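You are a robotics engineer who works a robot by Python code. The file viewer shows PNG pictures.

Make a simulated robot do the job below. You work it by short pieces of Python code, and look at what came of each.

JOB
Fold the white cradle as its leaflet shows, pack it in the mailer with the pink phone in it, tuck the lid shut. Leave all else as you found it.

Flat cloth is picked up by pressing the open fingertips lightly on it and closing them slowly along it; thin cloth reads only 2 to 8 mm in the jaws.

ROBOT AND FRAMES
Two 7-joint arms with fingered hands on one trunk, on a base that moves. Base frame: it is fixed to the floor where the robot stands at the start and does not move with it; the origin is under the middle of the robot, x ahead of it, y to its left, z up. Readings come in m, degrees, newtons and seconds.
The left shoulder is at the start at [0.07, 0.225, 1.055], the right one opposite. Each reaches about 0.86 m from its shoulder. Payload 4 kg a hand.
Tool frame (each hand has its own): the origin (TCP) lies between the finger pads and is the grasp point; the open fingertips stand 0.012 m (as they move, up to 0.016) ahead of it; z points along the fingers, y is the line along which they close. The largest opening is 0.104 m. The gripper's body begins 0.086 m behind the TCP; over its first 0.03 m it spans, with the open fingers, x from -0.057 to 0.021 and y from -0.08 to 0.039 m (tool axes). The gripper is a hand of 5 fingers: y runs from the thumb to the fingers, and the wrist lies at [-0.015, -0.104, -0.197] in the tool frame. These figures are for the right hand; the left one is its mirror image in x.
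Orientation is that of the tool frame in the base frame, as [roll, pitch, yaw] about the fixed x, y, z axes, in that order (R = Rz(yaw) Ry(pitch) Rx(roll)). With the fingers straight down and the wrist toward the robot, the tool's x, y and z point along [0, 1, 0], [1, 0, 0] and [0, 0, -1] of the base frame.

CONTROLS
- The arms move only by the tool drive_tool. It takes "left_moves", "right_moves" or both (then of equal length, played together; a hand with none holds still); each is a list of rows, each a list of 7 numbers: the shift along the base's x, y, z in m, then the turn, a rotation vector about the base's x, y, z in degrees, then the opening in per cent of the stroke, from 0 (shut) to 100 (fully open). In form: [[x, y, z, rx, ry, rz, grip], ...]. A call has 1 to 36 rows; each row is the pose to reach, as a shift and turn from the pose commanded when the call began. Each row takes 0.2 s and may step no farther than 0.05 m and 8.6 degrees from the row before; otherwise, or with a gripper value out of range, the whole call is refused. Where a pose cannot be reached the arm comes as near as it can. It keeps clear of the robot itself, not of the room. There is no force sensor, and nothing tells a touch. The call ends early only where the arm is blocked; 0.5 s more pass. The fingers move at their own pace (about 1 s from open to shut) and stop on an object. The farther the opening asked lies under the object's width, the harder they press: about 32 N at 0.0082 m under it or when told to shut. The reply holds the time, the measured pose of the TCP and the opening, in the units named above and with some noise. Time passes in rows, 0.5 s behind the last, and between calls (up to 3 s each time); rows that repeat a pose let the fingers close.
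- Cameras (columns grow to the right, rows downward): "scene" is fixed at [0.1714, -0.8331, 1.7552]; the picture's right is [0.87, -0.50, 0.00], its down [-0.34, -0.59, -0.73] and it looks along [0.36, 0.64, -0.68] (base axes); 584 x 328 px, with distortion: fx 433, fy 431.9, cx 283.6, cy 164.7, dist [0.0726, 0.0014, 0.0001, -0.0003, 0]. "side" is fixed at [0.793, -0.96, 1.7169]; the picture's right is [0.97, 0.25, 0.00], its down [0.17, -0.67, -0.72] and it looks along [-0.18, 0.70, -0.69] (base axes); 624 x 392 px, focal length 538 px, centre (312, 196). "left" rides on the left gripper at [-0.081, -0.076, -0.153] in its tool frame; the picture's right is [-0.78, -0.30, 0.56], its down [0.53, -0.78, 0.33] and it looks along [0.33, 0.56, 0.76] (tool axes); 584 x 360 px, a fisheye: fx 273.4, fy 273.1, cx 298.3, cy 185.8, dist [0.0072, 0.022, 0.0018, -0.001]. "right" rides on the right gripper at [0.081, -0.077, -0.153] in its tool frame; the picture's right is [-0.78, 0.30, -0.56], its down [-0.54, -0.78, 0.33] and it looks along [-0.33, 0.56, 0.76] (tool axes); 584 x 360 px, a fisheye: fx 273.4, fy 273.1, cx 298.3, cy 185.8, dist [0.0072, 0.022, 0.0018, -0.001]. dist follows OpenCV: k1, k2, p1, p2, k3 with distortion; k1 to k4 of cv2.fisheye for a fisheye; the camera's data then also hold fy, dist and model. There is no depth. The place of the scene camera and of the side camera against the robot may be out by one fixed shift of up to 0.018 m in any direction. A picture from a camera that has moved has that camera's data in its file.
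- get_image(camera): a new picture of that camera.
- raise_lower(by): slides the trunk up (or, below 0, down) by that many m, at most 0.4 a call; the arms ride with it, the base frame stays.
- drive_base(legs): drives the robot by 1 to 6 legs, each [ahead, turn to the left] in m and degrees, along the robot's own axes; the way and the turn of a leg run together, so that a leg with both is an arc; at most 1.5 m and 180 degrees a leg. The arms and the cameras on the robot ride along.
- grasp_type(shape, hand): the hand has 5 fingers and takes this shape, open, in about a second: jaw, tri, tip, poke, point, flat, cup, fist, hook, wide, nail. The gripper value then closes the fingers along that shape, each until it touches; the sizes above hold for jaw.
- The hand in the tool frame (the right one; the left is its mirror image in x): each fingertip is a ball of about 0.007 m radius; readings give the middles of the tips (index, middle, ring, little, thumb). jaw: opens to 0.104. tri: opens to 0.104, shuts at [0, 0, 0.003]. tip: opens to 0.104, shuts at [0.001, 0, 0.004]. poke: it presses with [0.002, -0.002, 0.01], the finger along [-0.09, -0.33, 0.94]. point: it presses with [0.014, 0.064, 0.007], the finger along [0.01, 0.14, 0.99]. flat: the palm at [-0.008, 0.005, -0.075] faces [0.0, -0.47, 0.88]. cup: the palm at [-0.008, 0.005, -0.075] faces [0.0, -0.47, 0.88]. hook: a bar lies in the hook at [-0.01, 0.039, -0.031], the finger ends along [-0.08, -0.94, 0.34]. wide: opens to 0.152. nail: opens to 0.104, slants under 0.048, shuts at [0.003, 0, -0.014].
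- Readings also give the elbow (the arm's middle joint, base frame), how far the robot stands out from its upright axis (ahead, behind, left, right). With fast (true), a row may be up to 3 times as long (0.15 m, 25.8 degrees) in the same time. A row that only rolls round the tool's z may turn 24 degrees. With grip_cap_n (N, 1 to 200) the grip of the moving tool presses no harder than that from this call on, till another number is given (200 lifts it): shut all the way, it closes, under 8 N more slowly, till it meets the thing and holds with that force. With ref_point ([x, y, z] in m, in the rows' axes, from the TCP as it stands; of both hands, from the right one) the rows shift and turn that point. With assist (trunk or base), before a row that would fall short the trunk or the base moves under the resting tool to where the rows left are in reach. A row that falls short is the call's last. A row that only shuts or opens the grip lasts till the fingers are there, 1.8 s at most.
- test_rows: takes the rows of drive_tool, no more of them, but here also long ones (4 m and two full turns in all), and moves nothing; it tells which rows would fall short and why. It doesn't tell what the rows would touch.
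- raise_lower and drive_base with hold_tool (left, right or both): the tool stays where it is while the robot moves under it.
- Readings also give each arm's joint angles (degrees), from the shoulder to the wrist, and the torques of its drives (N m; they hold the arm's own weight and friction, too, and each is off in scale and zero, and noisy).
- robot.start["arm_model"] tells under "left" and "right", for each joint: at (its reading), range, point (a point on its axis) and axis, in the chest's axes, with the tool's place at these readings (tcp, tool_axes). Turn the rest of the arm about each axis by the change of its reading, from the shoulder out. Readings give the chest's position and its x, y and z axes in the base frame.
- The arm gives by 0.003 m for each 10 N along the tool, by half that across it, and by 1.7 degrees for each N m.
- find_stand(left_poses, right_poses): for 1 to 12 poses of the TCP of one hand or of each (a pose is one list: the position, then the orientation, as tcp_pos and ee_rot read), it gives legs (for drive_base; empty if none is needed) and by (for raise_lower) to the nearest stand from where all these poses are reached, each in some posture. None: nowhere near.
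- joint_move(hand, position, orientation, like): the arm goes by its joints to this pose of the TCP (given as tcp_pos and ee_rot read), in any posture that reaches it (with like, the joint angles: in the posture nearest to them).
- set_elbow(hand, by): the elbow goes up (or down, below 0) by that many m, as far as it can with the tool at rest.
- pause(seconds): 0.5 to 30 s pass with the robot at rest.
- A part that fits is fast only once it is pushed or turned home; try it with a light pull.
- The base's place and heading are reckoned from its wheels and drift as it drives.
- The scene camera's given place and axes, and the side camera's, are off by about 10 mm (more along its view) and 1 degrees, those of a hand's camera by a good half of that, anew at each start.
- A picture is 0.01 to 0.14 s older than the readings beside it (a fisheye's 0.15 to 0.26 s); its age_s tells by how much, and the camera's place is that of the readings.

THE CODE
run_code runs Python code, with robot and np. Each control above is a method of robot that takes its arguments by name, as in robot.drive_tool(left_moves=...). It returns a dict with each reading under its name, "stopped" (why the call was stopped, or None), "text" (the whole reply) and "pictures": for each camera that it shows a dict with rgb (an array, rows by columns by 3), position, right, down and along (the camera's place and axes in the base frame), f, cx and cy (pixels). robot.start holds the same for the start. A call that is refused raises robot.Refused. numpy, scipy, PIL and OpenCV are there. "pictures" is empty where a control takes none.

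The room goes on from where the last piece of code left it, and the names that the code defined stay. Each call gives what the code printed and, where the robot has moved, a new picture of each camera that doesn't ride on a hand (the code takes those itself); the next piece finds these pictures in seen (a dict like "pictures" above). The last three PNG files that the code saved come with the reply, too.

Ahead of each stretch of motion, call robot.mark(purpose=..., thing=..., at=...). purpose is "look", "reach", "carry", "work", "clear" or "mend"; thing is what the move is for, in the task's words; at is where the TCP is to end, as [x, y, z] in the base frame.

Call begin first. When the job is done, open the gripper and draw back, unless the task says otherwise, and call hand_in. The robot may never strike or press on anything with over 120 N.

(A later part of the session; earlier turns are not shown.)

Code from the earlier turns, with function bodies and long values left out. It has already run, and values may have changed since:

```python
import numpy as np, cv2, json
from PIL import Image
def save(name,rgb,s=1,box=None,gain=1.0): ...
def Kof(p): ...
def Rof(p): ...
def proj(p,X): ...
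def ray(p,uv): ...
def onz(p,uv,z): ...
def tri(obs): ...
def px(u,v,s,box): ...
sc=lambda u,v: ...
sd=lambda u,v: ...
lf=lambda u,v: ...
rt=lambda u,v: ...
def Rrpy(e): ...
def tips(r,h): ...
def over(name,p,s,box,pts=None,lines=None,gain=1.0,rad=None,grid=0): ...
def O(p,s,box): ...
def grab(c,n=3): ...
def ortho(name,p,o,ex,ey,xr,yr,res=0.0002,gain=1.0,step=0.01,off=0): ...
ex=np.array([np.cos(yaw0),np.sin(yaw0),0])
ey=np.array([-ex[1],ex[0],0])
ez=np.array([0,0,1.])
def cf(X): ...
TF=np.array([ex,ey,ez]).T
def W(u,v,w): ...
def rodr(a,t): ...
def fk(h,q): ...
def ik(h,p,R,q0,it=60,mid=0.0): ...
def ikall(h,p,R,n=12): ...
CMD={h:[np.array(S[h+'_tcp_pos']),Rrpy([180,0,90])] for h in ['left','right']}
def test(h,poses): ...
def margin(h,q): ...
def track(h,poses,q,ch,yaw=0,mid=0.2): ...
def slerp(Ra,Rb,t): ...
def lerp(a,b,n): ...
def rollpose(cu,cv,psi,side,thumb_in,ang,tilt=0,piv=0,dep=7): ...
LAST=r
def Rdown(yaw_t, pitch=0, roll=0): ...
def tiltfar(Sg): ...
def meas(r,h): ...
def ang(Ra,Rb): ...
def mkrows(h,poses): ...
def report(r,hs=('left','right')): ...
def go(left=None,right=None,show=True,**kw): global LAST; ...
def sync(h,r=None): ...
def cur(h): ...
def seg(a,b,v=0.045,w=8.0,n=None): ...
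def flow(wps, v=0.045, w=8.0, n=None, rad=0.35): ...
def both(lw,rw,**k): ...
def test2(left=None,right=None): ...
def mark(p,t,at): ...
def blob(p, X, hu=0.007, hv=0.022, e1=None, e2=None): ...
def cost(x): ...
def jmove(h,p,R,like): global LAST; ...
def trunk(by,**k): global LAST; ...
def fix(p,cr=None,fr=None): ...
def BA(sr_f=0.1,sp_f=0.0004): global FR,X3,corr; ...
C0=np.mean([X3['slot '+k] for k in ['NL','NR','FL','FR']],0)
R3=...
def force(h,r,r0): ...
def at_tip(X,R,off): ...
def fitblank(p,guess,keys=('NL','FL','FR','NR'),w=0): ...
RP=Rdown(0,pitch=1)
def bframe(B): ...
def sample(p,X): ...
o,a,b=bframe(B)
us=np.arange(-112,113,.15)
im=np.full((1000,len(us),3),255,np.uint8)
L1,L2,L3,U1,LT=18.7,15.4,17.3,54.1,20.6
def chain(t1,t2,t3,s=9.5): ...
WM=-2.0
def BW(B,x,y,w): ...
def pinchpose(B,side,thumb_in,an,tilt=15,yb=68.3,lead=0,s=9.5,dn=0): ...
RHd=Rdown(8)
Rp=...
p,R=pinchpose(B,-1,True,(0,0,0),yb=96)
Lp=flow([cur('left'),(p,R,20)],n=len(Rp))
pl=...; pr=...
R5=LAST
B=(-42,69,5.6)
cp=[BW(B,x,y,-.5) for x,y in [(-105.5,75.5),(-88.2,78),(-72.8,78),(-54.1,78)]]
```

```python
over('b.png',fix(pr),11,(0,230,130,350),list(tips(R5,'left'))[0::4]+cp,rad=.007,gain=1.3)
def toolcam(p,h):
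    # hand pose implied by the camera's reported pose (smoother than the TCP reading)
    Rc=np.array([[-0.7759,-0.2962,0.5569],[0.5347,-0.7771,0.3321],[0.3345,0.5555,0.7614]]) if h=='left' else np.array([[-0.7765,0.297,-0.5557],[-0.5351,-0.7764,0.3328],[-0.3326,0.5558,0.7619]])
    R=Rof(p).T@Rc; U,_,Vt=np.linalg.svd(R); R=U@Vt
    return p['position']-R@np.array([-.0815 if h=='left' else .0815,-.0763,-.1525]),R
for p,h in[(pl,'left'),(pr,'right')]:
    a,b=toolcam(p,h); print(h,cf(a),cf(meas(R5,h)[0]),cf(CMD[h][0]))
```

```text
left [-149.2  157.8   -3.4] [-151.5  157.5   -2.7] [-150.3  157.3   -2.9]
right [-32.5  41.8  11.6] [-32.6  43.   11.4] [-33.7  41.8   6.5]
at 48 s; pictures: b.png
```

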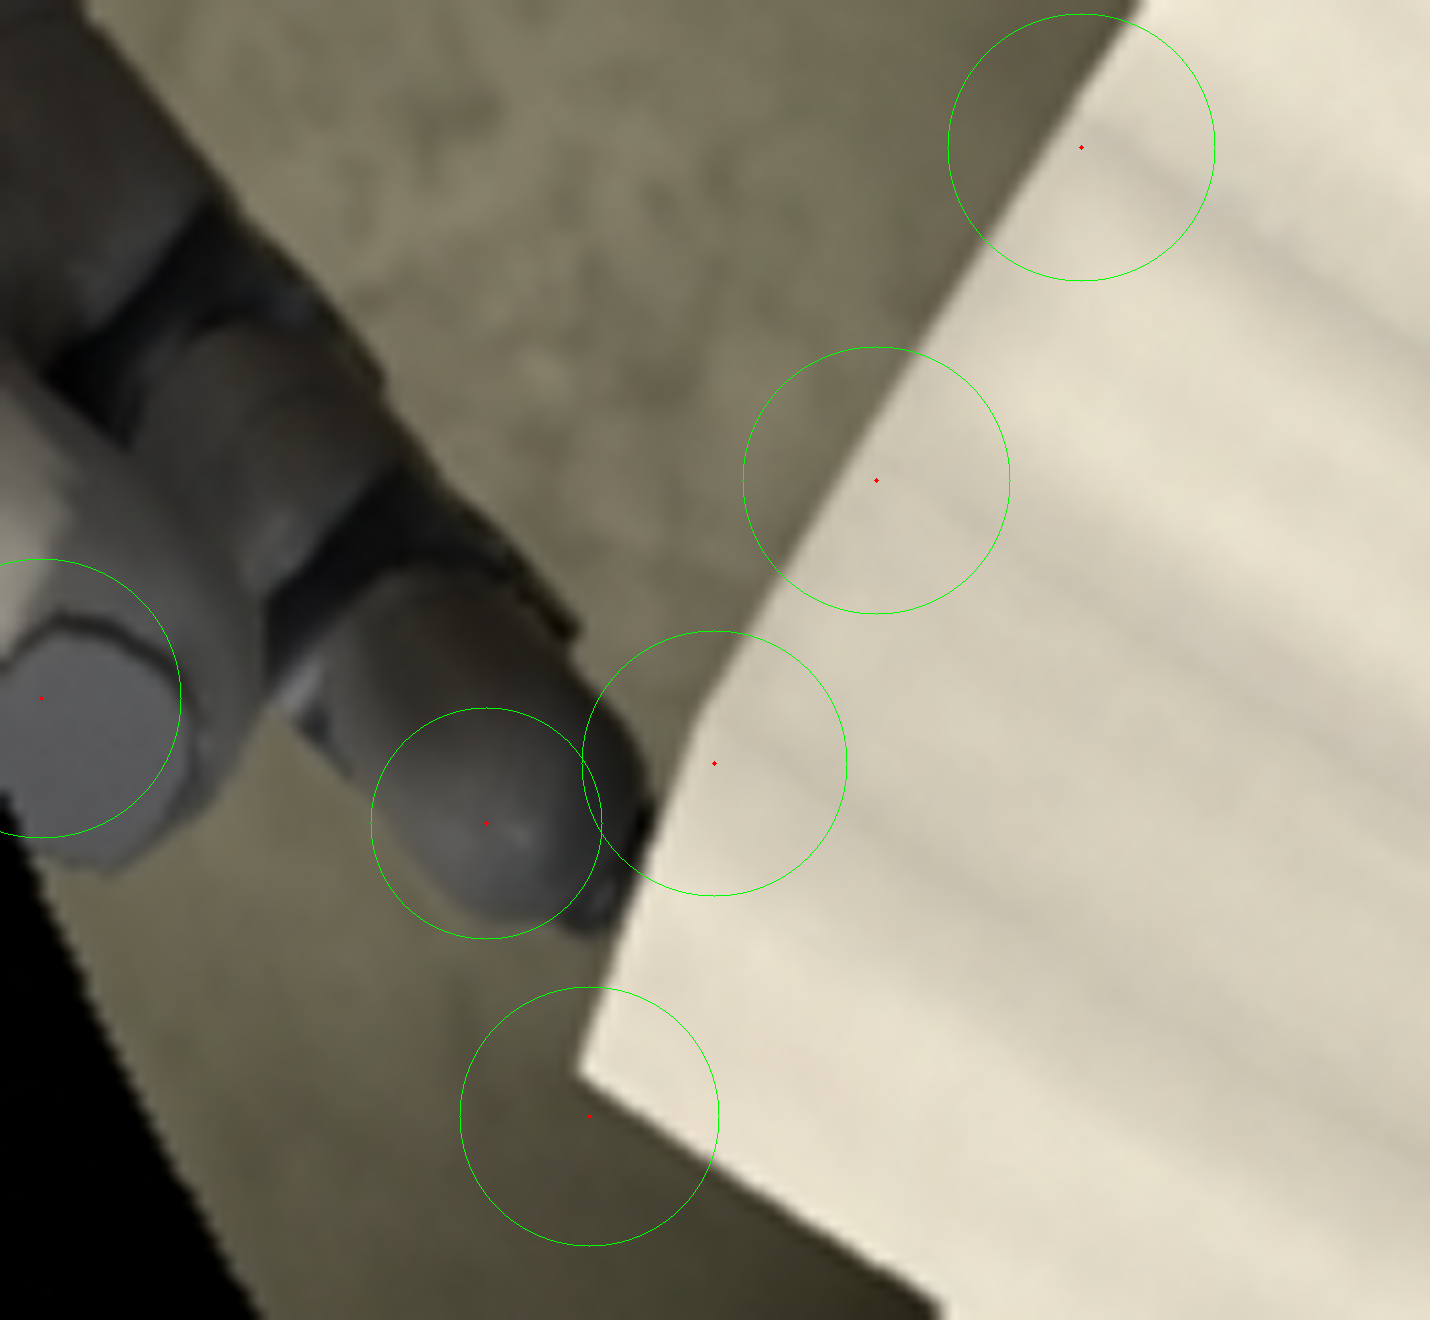

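```python
B=(-41.2,71.4,5.6); WM=-2.2
def angs(Sg):
    t=Sg/3; d=min(3,t*0.2); return (t+d,t-d/2,t-d/2)
def rollrows(B,side,ti,S0,S1,tilt=15,g=0,lead=lambda S:0,af=None,**k):
    n=int(np.ceil(abs(S1-S0)/7.5)); out=[]
    for Sg in np.linspace(S0,S1,n+1)[1:]:
        tl=tilt(Sg) if callable(tilt) else tilt
        out.append((*pinchpose(B,side,ti,(af or angs)(Sg),tilt=tl,lead=lead(Sg),**k),g))
    return out
def profile(name,p,B,side,an=None,yb=78,gain=1.5,res=0.00008,xr=(.015,.115),wr=(-.015,.06)):
    o,a,b=bframe(B); im=ortho(None,fix(p),BW(B,0,yb,WM),side*a,ez,xr,wr,res=res,gain=gain,step=.005)
    if an is not None:
        c=chain(*an); P=np.array([[xr[0]*1000,0],c[0],c[1],c[2],c[4]])/1000
        cv2.polylines(im,[np.stack([(P[:,0]-xr[0])/res,(wr[1]-P[:,1])/res],1).astype(np.int32)],False,(0,255,0),1)
    if name: Image.fromarray(im).save(name)
    return im
p,R=pinchpose(B,-1,True,(0,0,0))
ins=flow([cur('left'),(p,R,18)],v=0.014)
test2(ins+[(p,R,0)]+rollrows(B,-1,True,0,260))
mark('reach','white cradle',p); go(left=ins+[(p,R,0)],grip_cap_n=18)
pl=grab('left',2); pr=grab('right',2)
profile('a.png',pl,B,-1,(0,0,0)); over('b.png',fix(pr),7,(0,200,200,360),None,gain=1.2)
```

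```text
39 rows: every row is in reach
NOTE ["left joints allow a turn about the tool's z of: [30.0, -300.0]"]
t 51.0 stopped None chest z 0.9564
left T [-145.7  133.8   -3. ] err [-0.2  0.5  0.1] rot err 0.4 gap 0.0001 q [44.7, 91.4, -66.0, 120.4, -23.0, 44.4, -94.6] tq [6.2, 10.63, 6.54, 1.0, 1.14, 0.03, -0.05]
    tips [[-143.3, 130.2, -5.4], [-159.6, 184.9, -12.3], [-175.7, 192.0, -11.8], [-188.0, 196.2, -13.1], [-145.1, 134.4, 6.1]]
at 51 s; pictures: scene, side, a.png, b.png
```

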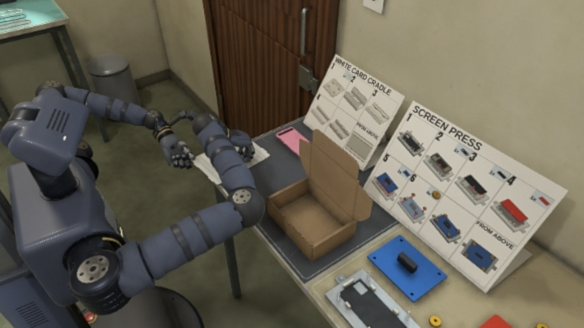

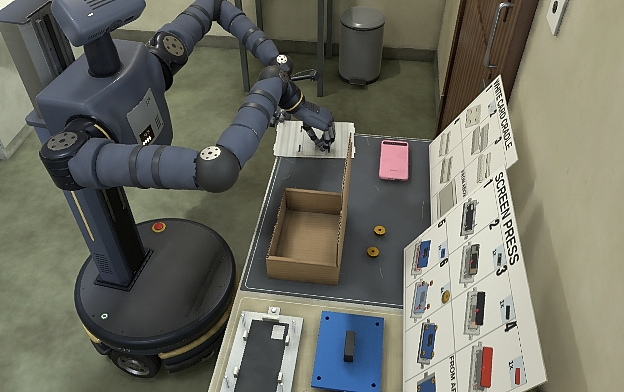

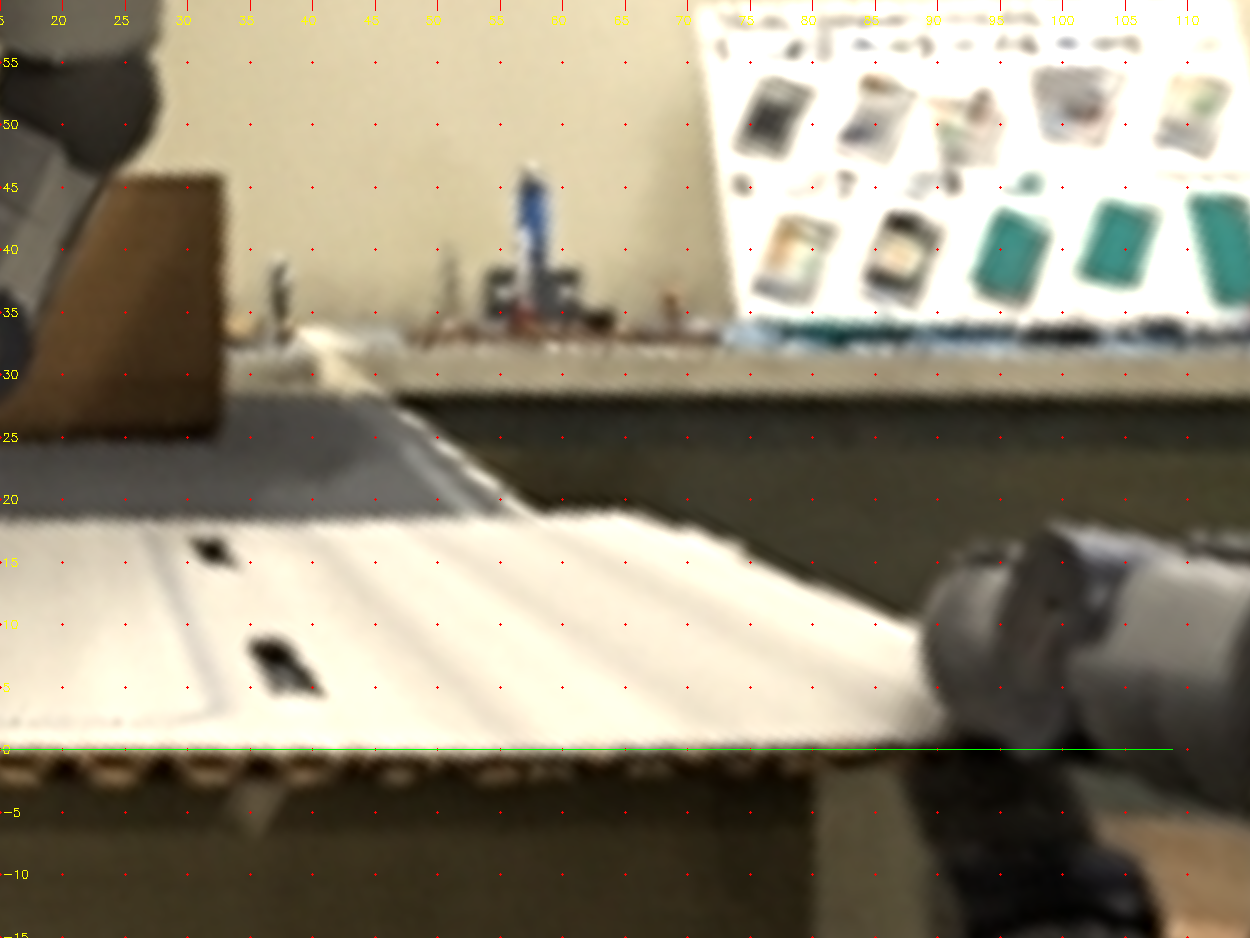

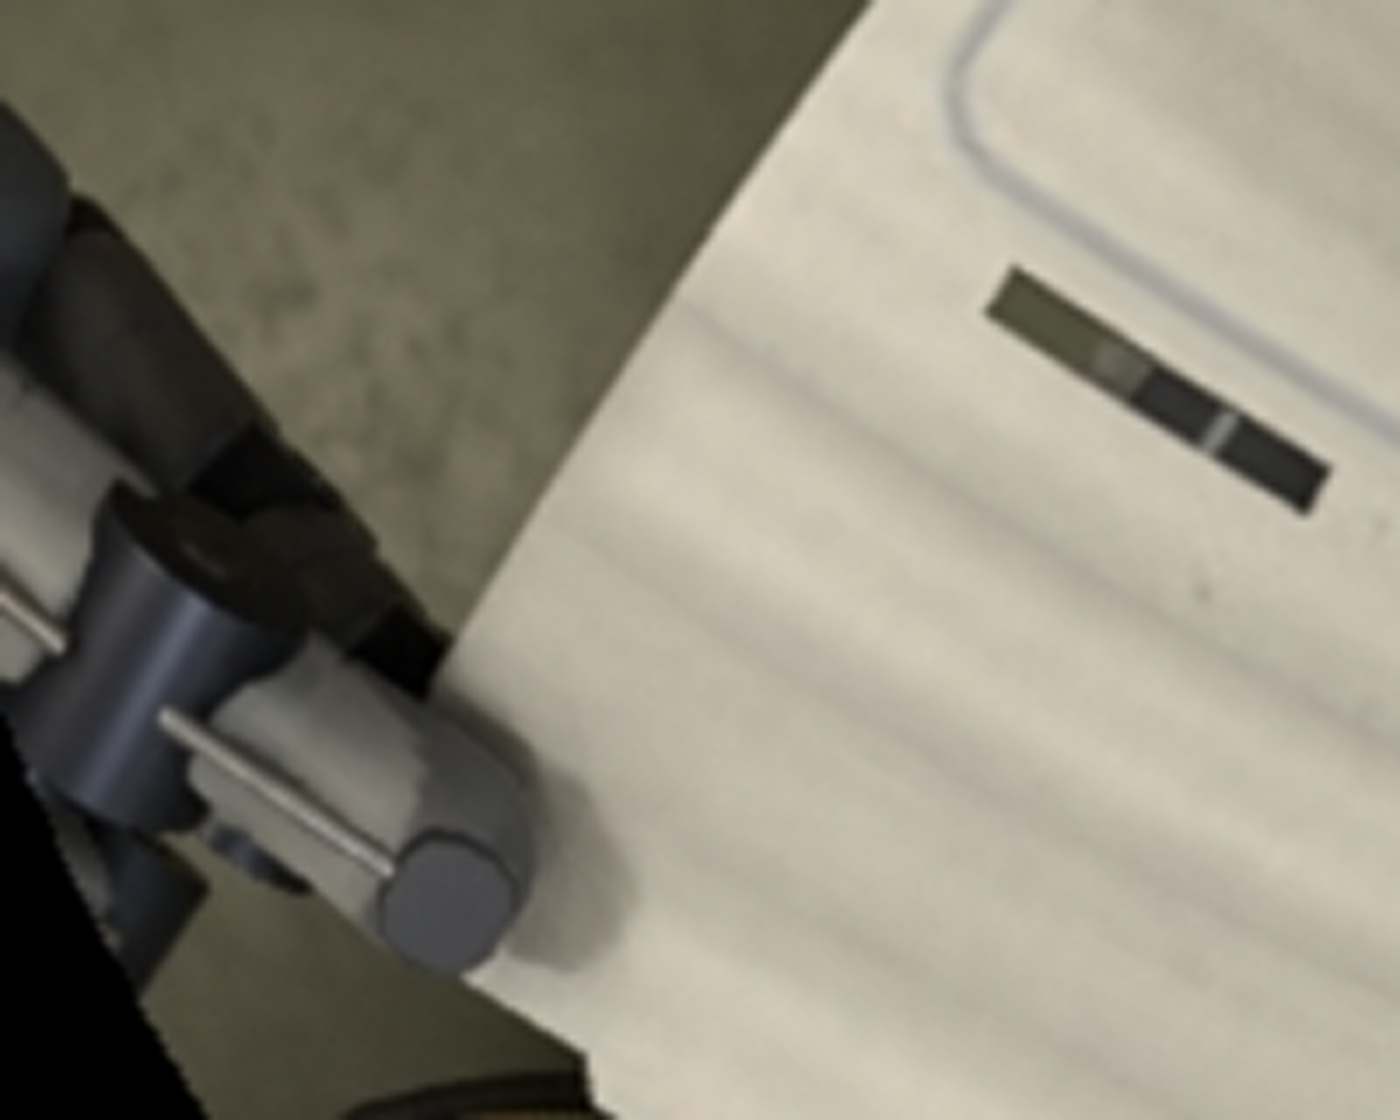

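```python
RL0=LAST
rows=rollrows(B,-1,True,0,90)
mark('work','white cradle',rows[-1][0]); go(left=rows); print(force('left',LAST,RL0),LAST['left_fingertips'])
pl=grab('left',2); pr=grab('right',2)
profile('a.png',pl,B,-1,angs(90)); over('b.png',fix(pr),4,(0,100,350,360),None,gain=1.2); save('c.png',pl['rgb'],2.5,gain=1.2)
```

```text
NOTE ["left joints allow a turn about the tool's z of: [120.0, -190.0]"]
t 53.9 stopped None chest z 0.9573
left T [-127.5  136.3   33.5] err [-1.6  1.2  2.5] rot err 0.6 gap 0.0001 q [56.4, 79.0, -70.3, 103.4, -6.5, 76.6, -11.8] tq [7.27, 7.03, 6.43, -0.89, 1.2, -1.05, 0.08]
    tips [[-129.6, 132.3, 31.5], [-144.8, 192.0, 42.5], [-145.6, 198.3, 58.6], [-145.7, 203.4, 71.1], [-118.3, 137.5, 35.6]]
[ 4.8 -4.4 -1.5] [[-0.002, 0.0033, 0.003], [0.0088, -0.0028, -0.0583], [0.0249, -0.0043, -0.0645], [0.0374, -0.006, -0.0694], [0.0021, -0.0091, 0.002]]
at 54 s; pictures: scene, side, a.png, b.png, c.png
```

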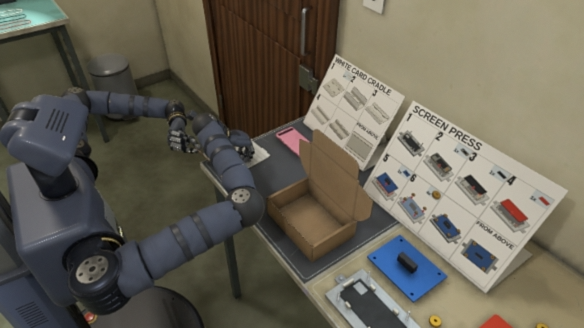

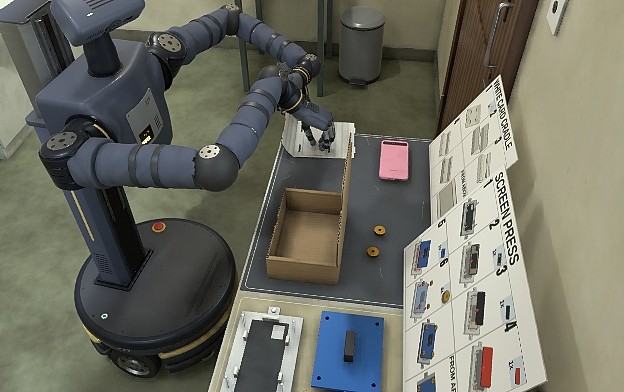

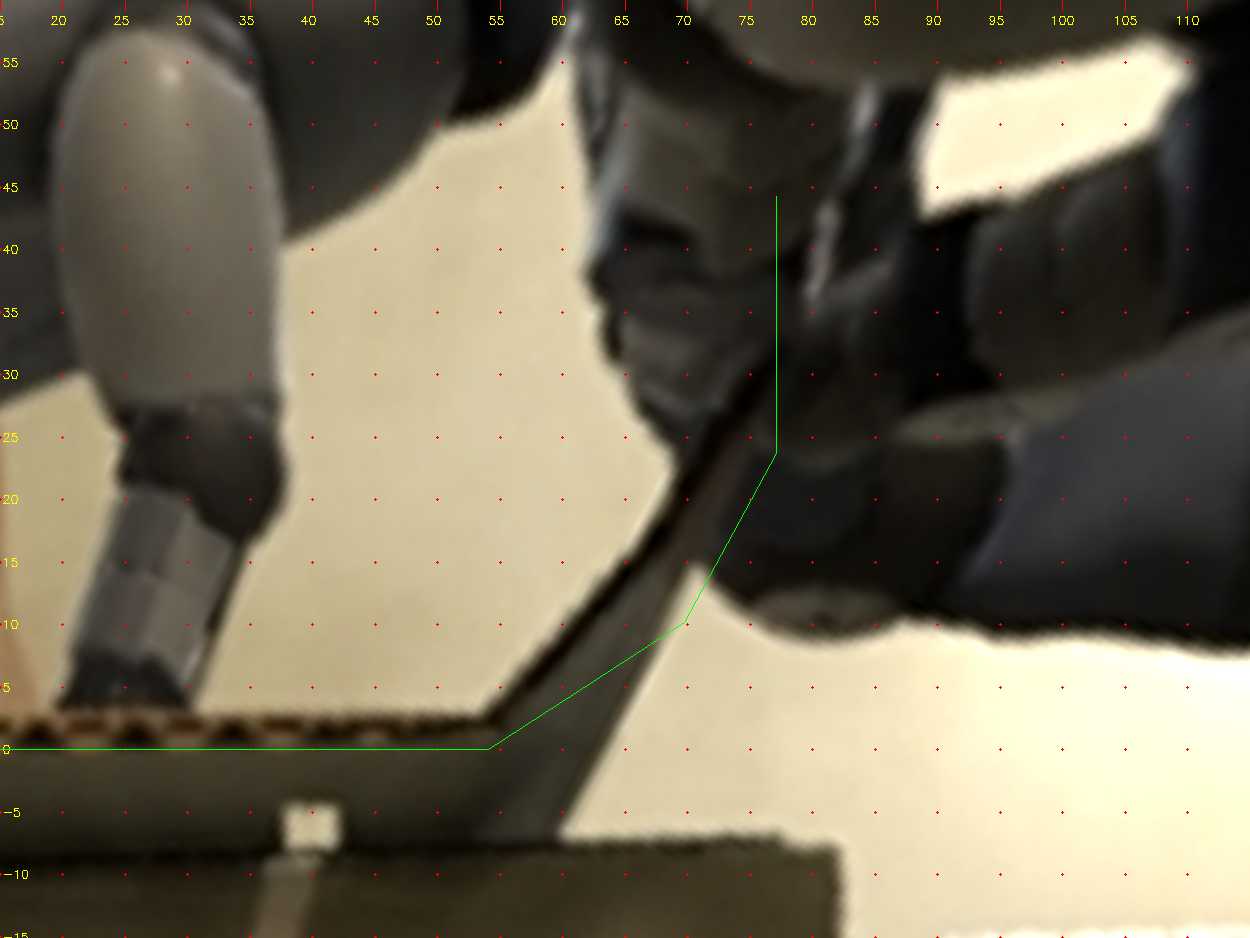

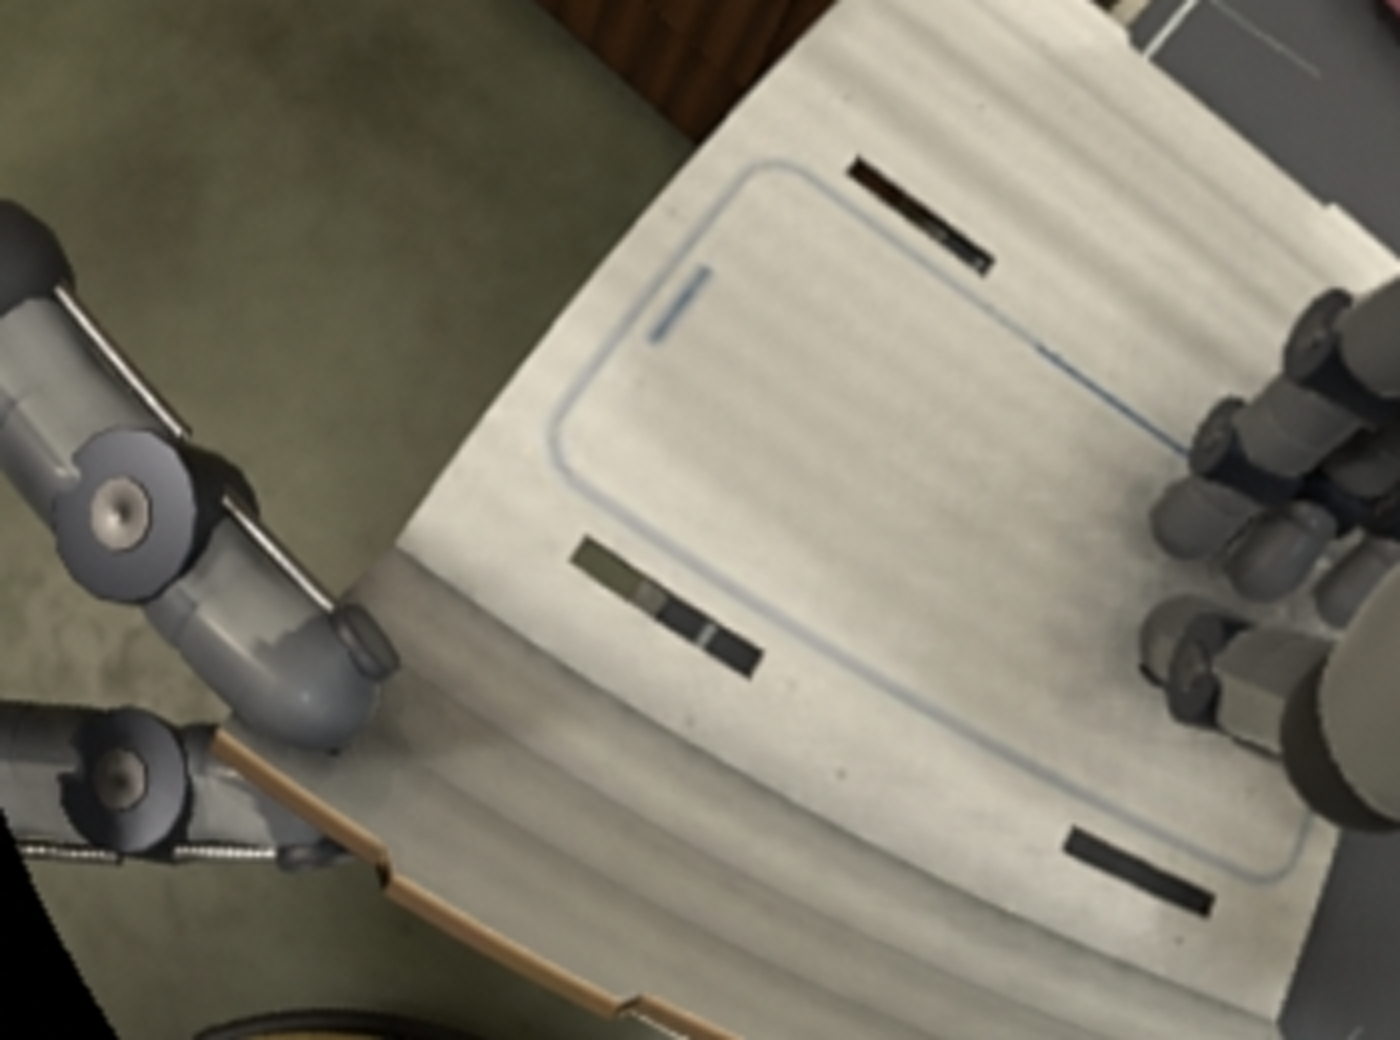

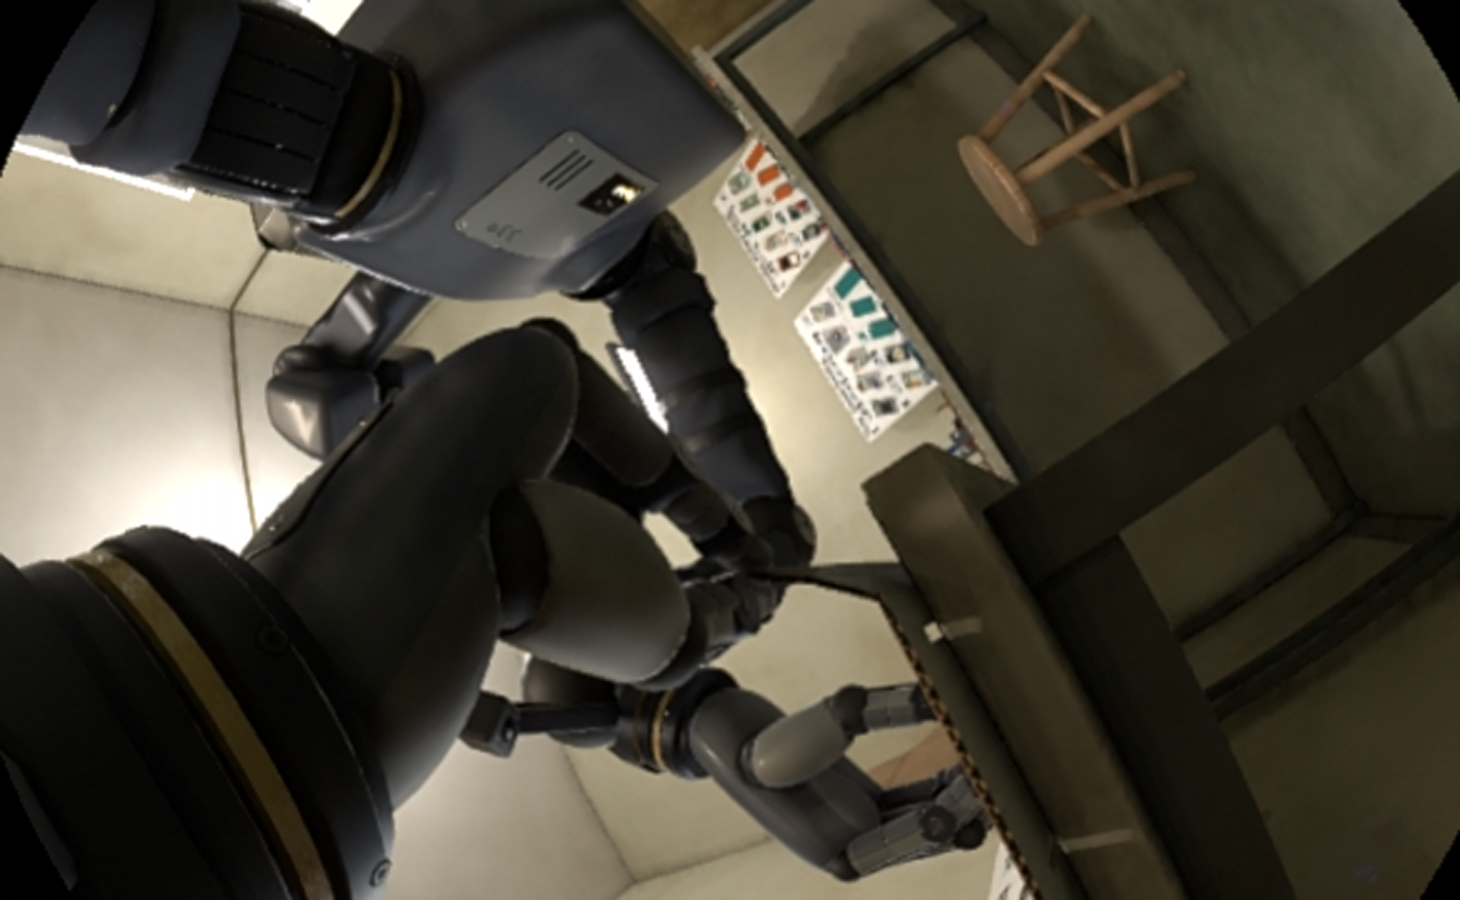

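```python
def winglines(B,side,an,dw=0):
    c=chain(*an); ed=c[2]+(c[4]-c[2])*L3/LT; P=[np.array([0,0]),c[0],c[1],c[2],ed]; Ls=[]
    f=lambda p,y:BW(B,side*p[0],y,p[1]+WM+dw)
    for y in (78,-78):
        for a,b in zip(P,P[1:]): Ls.append((f(a,y),f(b,y)))
    for p in P[1:]: Ls.append((f(p,78),f(p,-78)))
    for y0,y1 in((30,55),(-30,-55)): Ls+=[(f(c[4],y0),f(c[4],y1)),(f(ed,y0),f(c[4],y0)),(f(ed,y1),f(c[4],y1))]
    return Ls
ld=lambda S:np.interp(S,[90,140,300],[0,20,20])
rows=[(*pinchpose(B,-1,True,angs(S_),lead=ld(S_)),0) for S_ in np.linspace(90,150,12)[1:]]
mark('work','white cradle',rows[-1][0]); go(left=rows); print(LAST['left_fingertips'])
pl=grab('left',2); pr=grab('right',2)
profile('a.png',pl,B,-1,angs(150),gain=2.5); over('b.png',fix(pr),4,(0,100,350,360),None,gain=1.2)
save('c.png',grab('side',3)['rgb'],14,(262,95,342,170))
```

```text
NOTE ["left joints allow a turn about the tool's z of: [250.0, -100.0]"]
t 56.7 stopped None chest z 0.9572
left T [-101.8  137.    37.9] err [ 0.4 -0.5  4.4] rot err 1.1 gap 0.0001 q [53.0, 75.8, -75.2, 99.0, 20.7, 71.0, 47.4] tq [5.36, 8.87, 4.02, 0.52, -0.13, -0.51, -0.07]
    tips [[-103.6, 132.2, 39.5], [-100.2, 194.5, 51.0], [-85.0, 202.2, 54.0], [-73.2, 208.5, 55.8], [-97.1, 138.3, 31.3]]
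[[-0.0019, 0.003, 0.004], [0.0088, -0.0028, -0.0583], [0.0249, -0.0043, -0.0645], [0.0374, -0.006, -0.0694], [0.0035, -0.0074, 0.0009]]
at 57 s; pictures: scene, side, a.png, b.png, c.png
```

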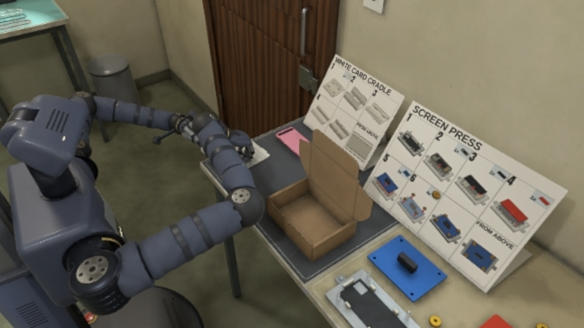

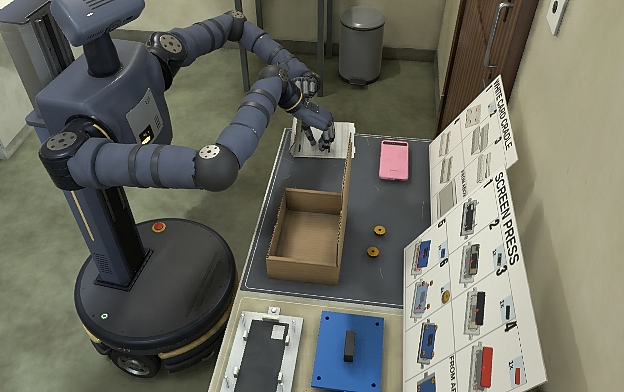

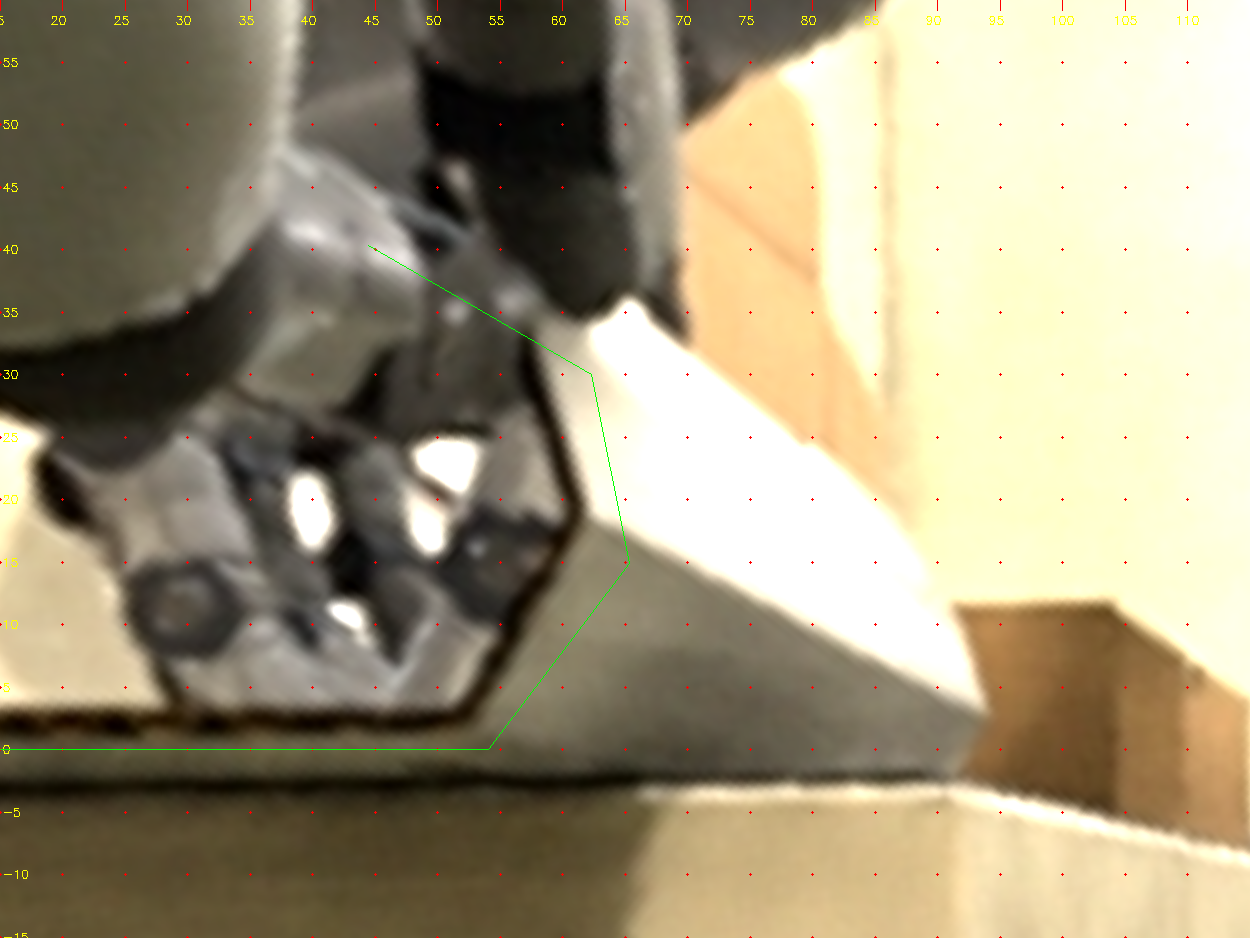

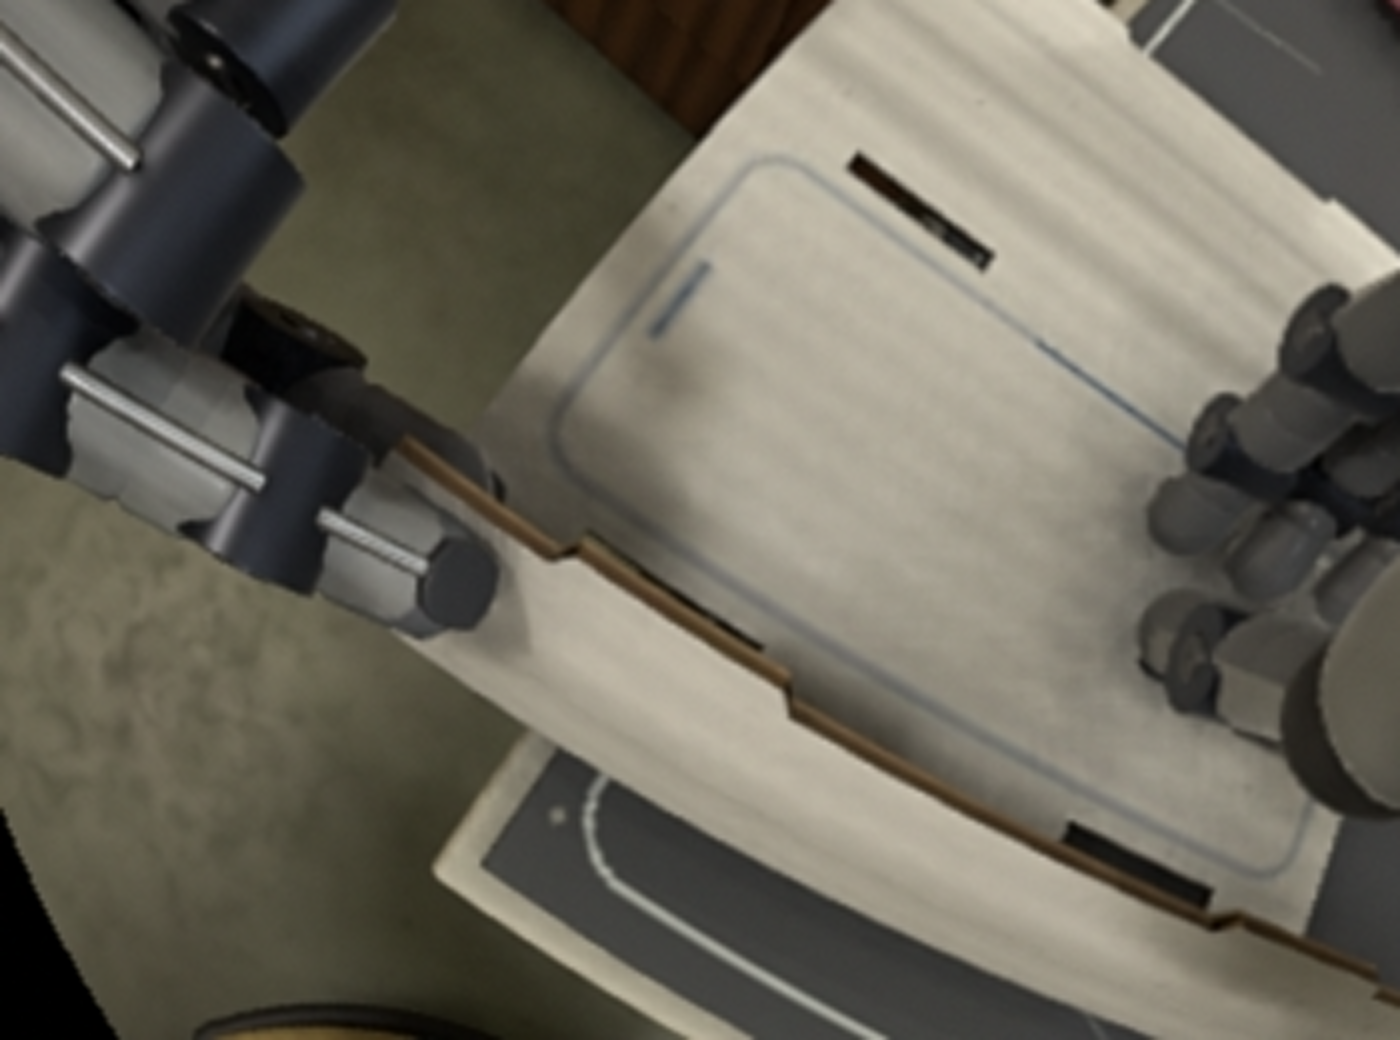

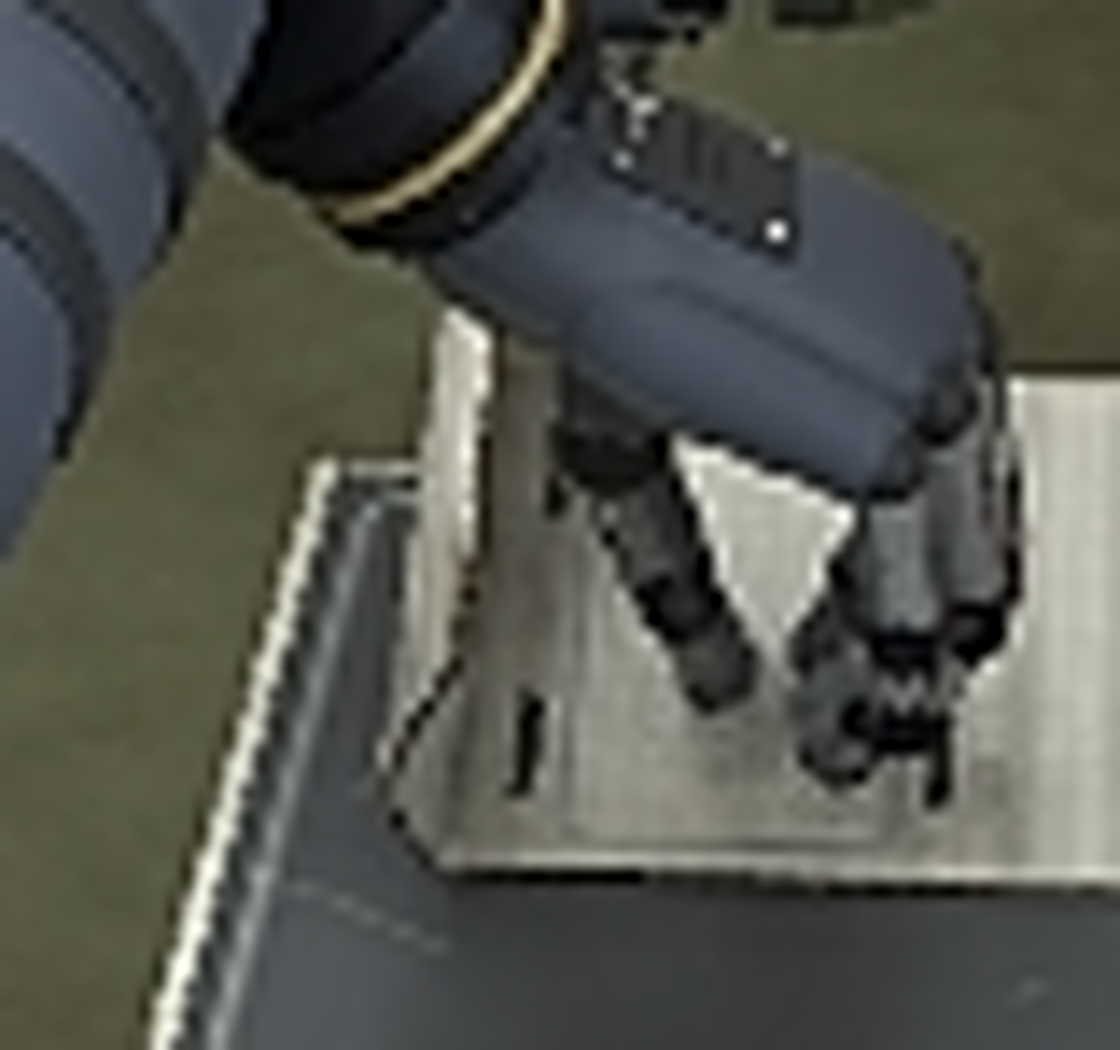

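```python
def onplane(p,uv,o,n):
    d=ray(p,uv); return p['position']+d*((o-p['position'])@n)/(d@n)
def bxy(B,X,side=1):
    o,a,b=bframe(B); d=(X-o)*1000; return np.round([side*(d@a),d@b,d[2]-WM],1)
o,a,b=bframe(B); q=fix(pr)
for nm,uv,y in [('edge corner L',(402,443),75.5),('tab L left',(580,545),55),('tab L right',(788,685),30),('edge after tab',(795,712),28.5),('edge before tab R',(1215,922),-28.5),('slot NL end',(762,648),27.3),('slot NR end',(1070,828),-27.3)]:
    print(nm,bxy(B,onplane(q,px(*uv,4,(0,100)),BW(B,0,y,0),b),-1))
ps_=grab('side',4)
A=[over(None,fix(ps_),14,(275,105,325,165),lines=winglines(B,-1,an)) for an in [(62,44,12),(62,44,30)]]
Image.fromarray(np.hstack(A)).save('a.png')
over('b.png',q,4,(0,100,350,360),lines=winglines(B,-1,(62,44,15)),gain=1.1)
```

```text
edge corner L [47.7 75.5 44. ]
tab L left [44.3 55.  35.6]
tab L right [47.6 30.  49.4]
edge after tab [49.9 28.5 51.2]
edge before tab R [ 49.7 -28.5  46.2]
slot NL end [36.9 27.3  2.4]
slot NR end [ 38.9 -27.3   3. ]
at 57 s; pictures: a.png, b.png
```

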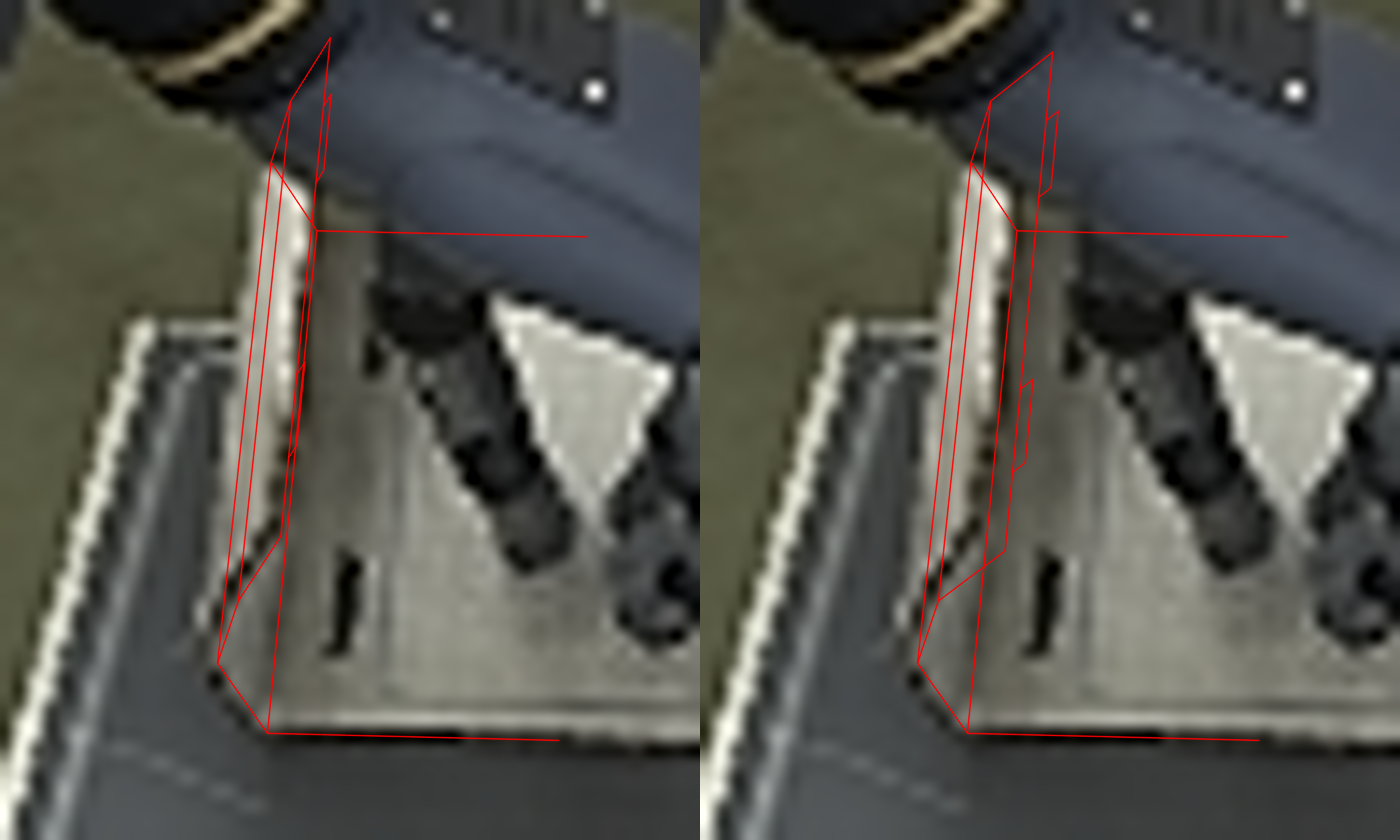

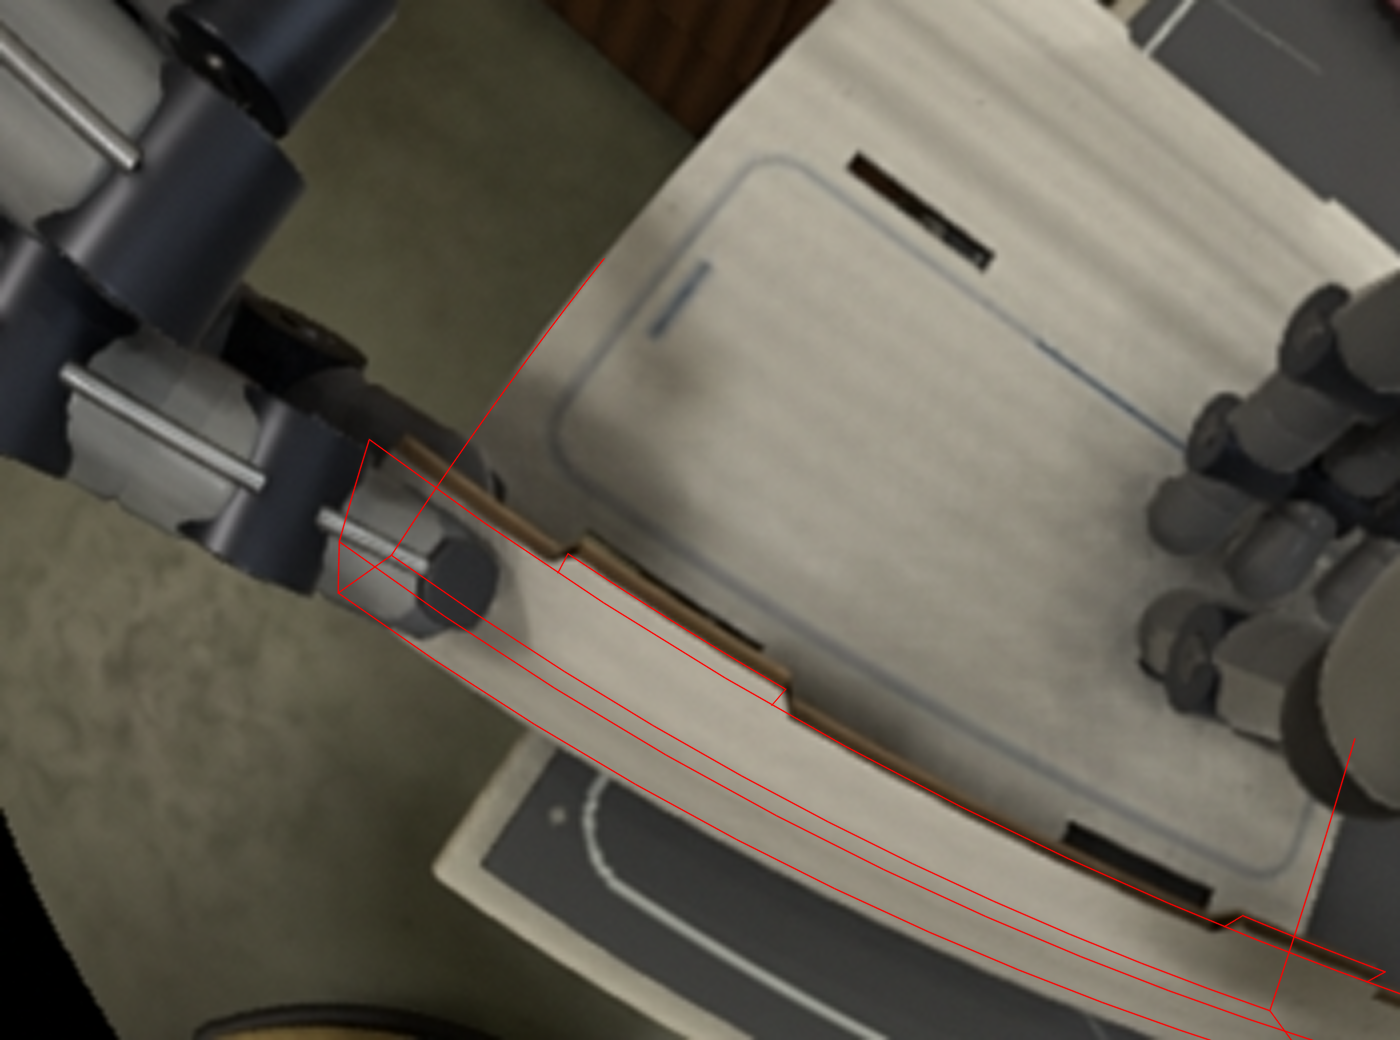

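```python
def pinchxy(B,side,thumb_in,x,w,hand,tilt=15,yb=68.3):
    o,a,b=bframe(B); X=BW(B,side*x,yb,w+WM); Sg=np.radians(hand); nin=-side*np.sin(Sg)*a+np.cos(Sg)*ez
    y=-nin if thumb_in else nin; z=-b
    R=np.array([np.cross(y,z),y,z]).T@rodr(np.array([1.,0,0]),np.radians(tilt))
    return X-R@np.array([0,0,.0035]),R
def state(side,an=None,g=2.0,box=(0,100,350,360)):
    global pl,pr,ps_
    pl=grab('left',2); pr=grab('right',2); ps_=grab('side',3)
    T=tips(LAST,'left'); print('left index',bxy(B,T[0],side),'thumb',bxy(B,T[4],side),LAST['left_fingertips'][0],LAST['left_fingertips'][4])
    profile('a.png',pl,B,side,an,gain=g,res=0.0001)
    over('b.png',fix(pr),3.5,box,None,gain=1.2); save('c.png',ps_['rgb'],12,(265,105,365,170))
print(chain(*angs(150))[3])
pts=[(57,34,170),(61,31.5,170),(64.5,28,170),(67,24,171),(68,20.5,173),(68,17.5,176),(67.5,15,180)]
rows=[(*pinchxy(B,-1,True,*p_),0) for p_ in pts]
mark('work','white cradle',rows[-1][0]); go(left=rows); state(-1,(0,80,80))
```

```text
[54.0564 34.7753]
NOTE ["left joints allow a turn about the tool's z of: [360.0, -260.0]"]
t 58.7 stopped None chest z 0.9574
left T [-113.4  137.6   21.3] err [2.  1.5 7.6] rot err 1.1 gap 0.0001 q [49.9, 77.0, -76.8, 101.2, 24.1, 69.0, 50.3] tq [2.53, 9.7, 1.19, 1.81, -1.74, 0.08, 0.19]
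    tips [[-114.8, 132.9, 23.2], [-110.2, 195.4, 33.0], [-94.7, 203.3, 33.3], [-82.8, 209.6, 33.0], [-108.8, 138.7, 13.9]]
left index [67.3 68.4 25.4] thumb [60.7 73.6 16.1] [-0.0019, 0.003, 0.004] [0.0045, -0.0074, 0.0012]
at 59 s; pictures: scene, side, a.png, b.png, c.png
```

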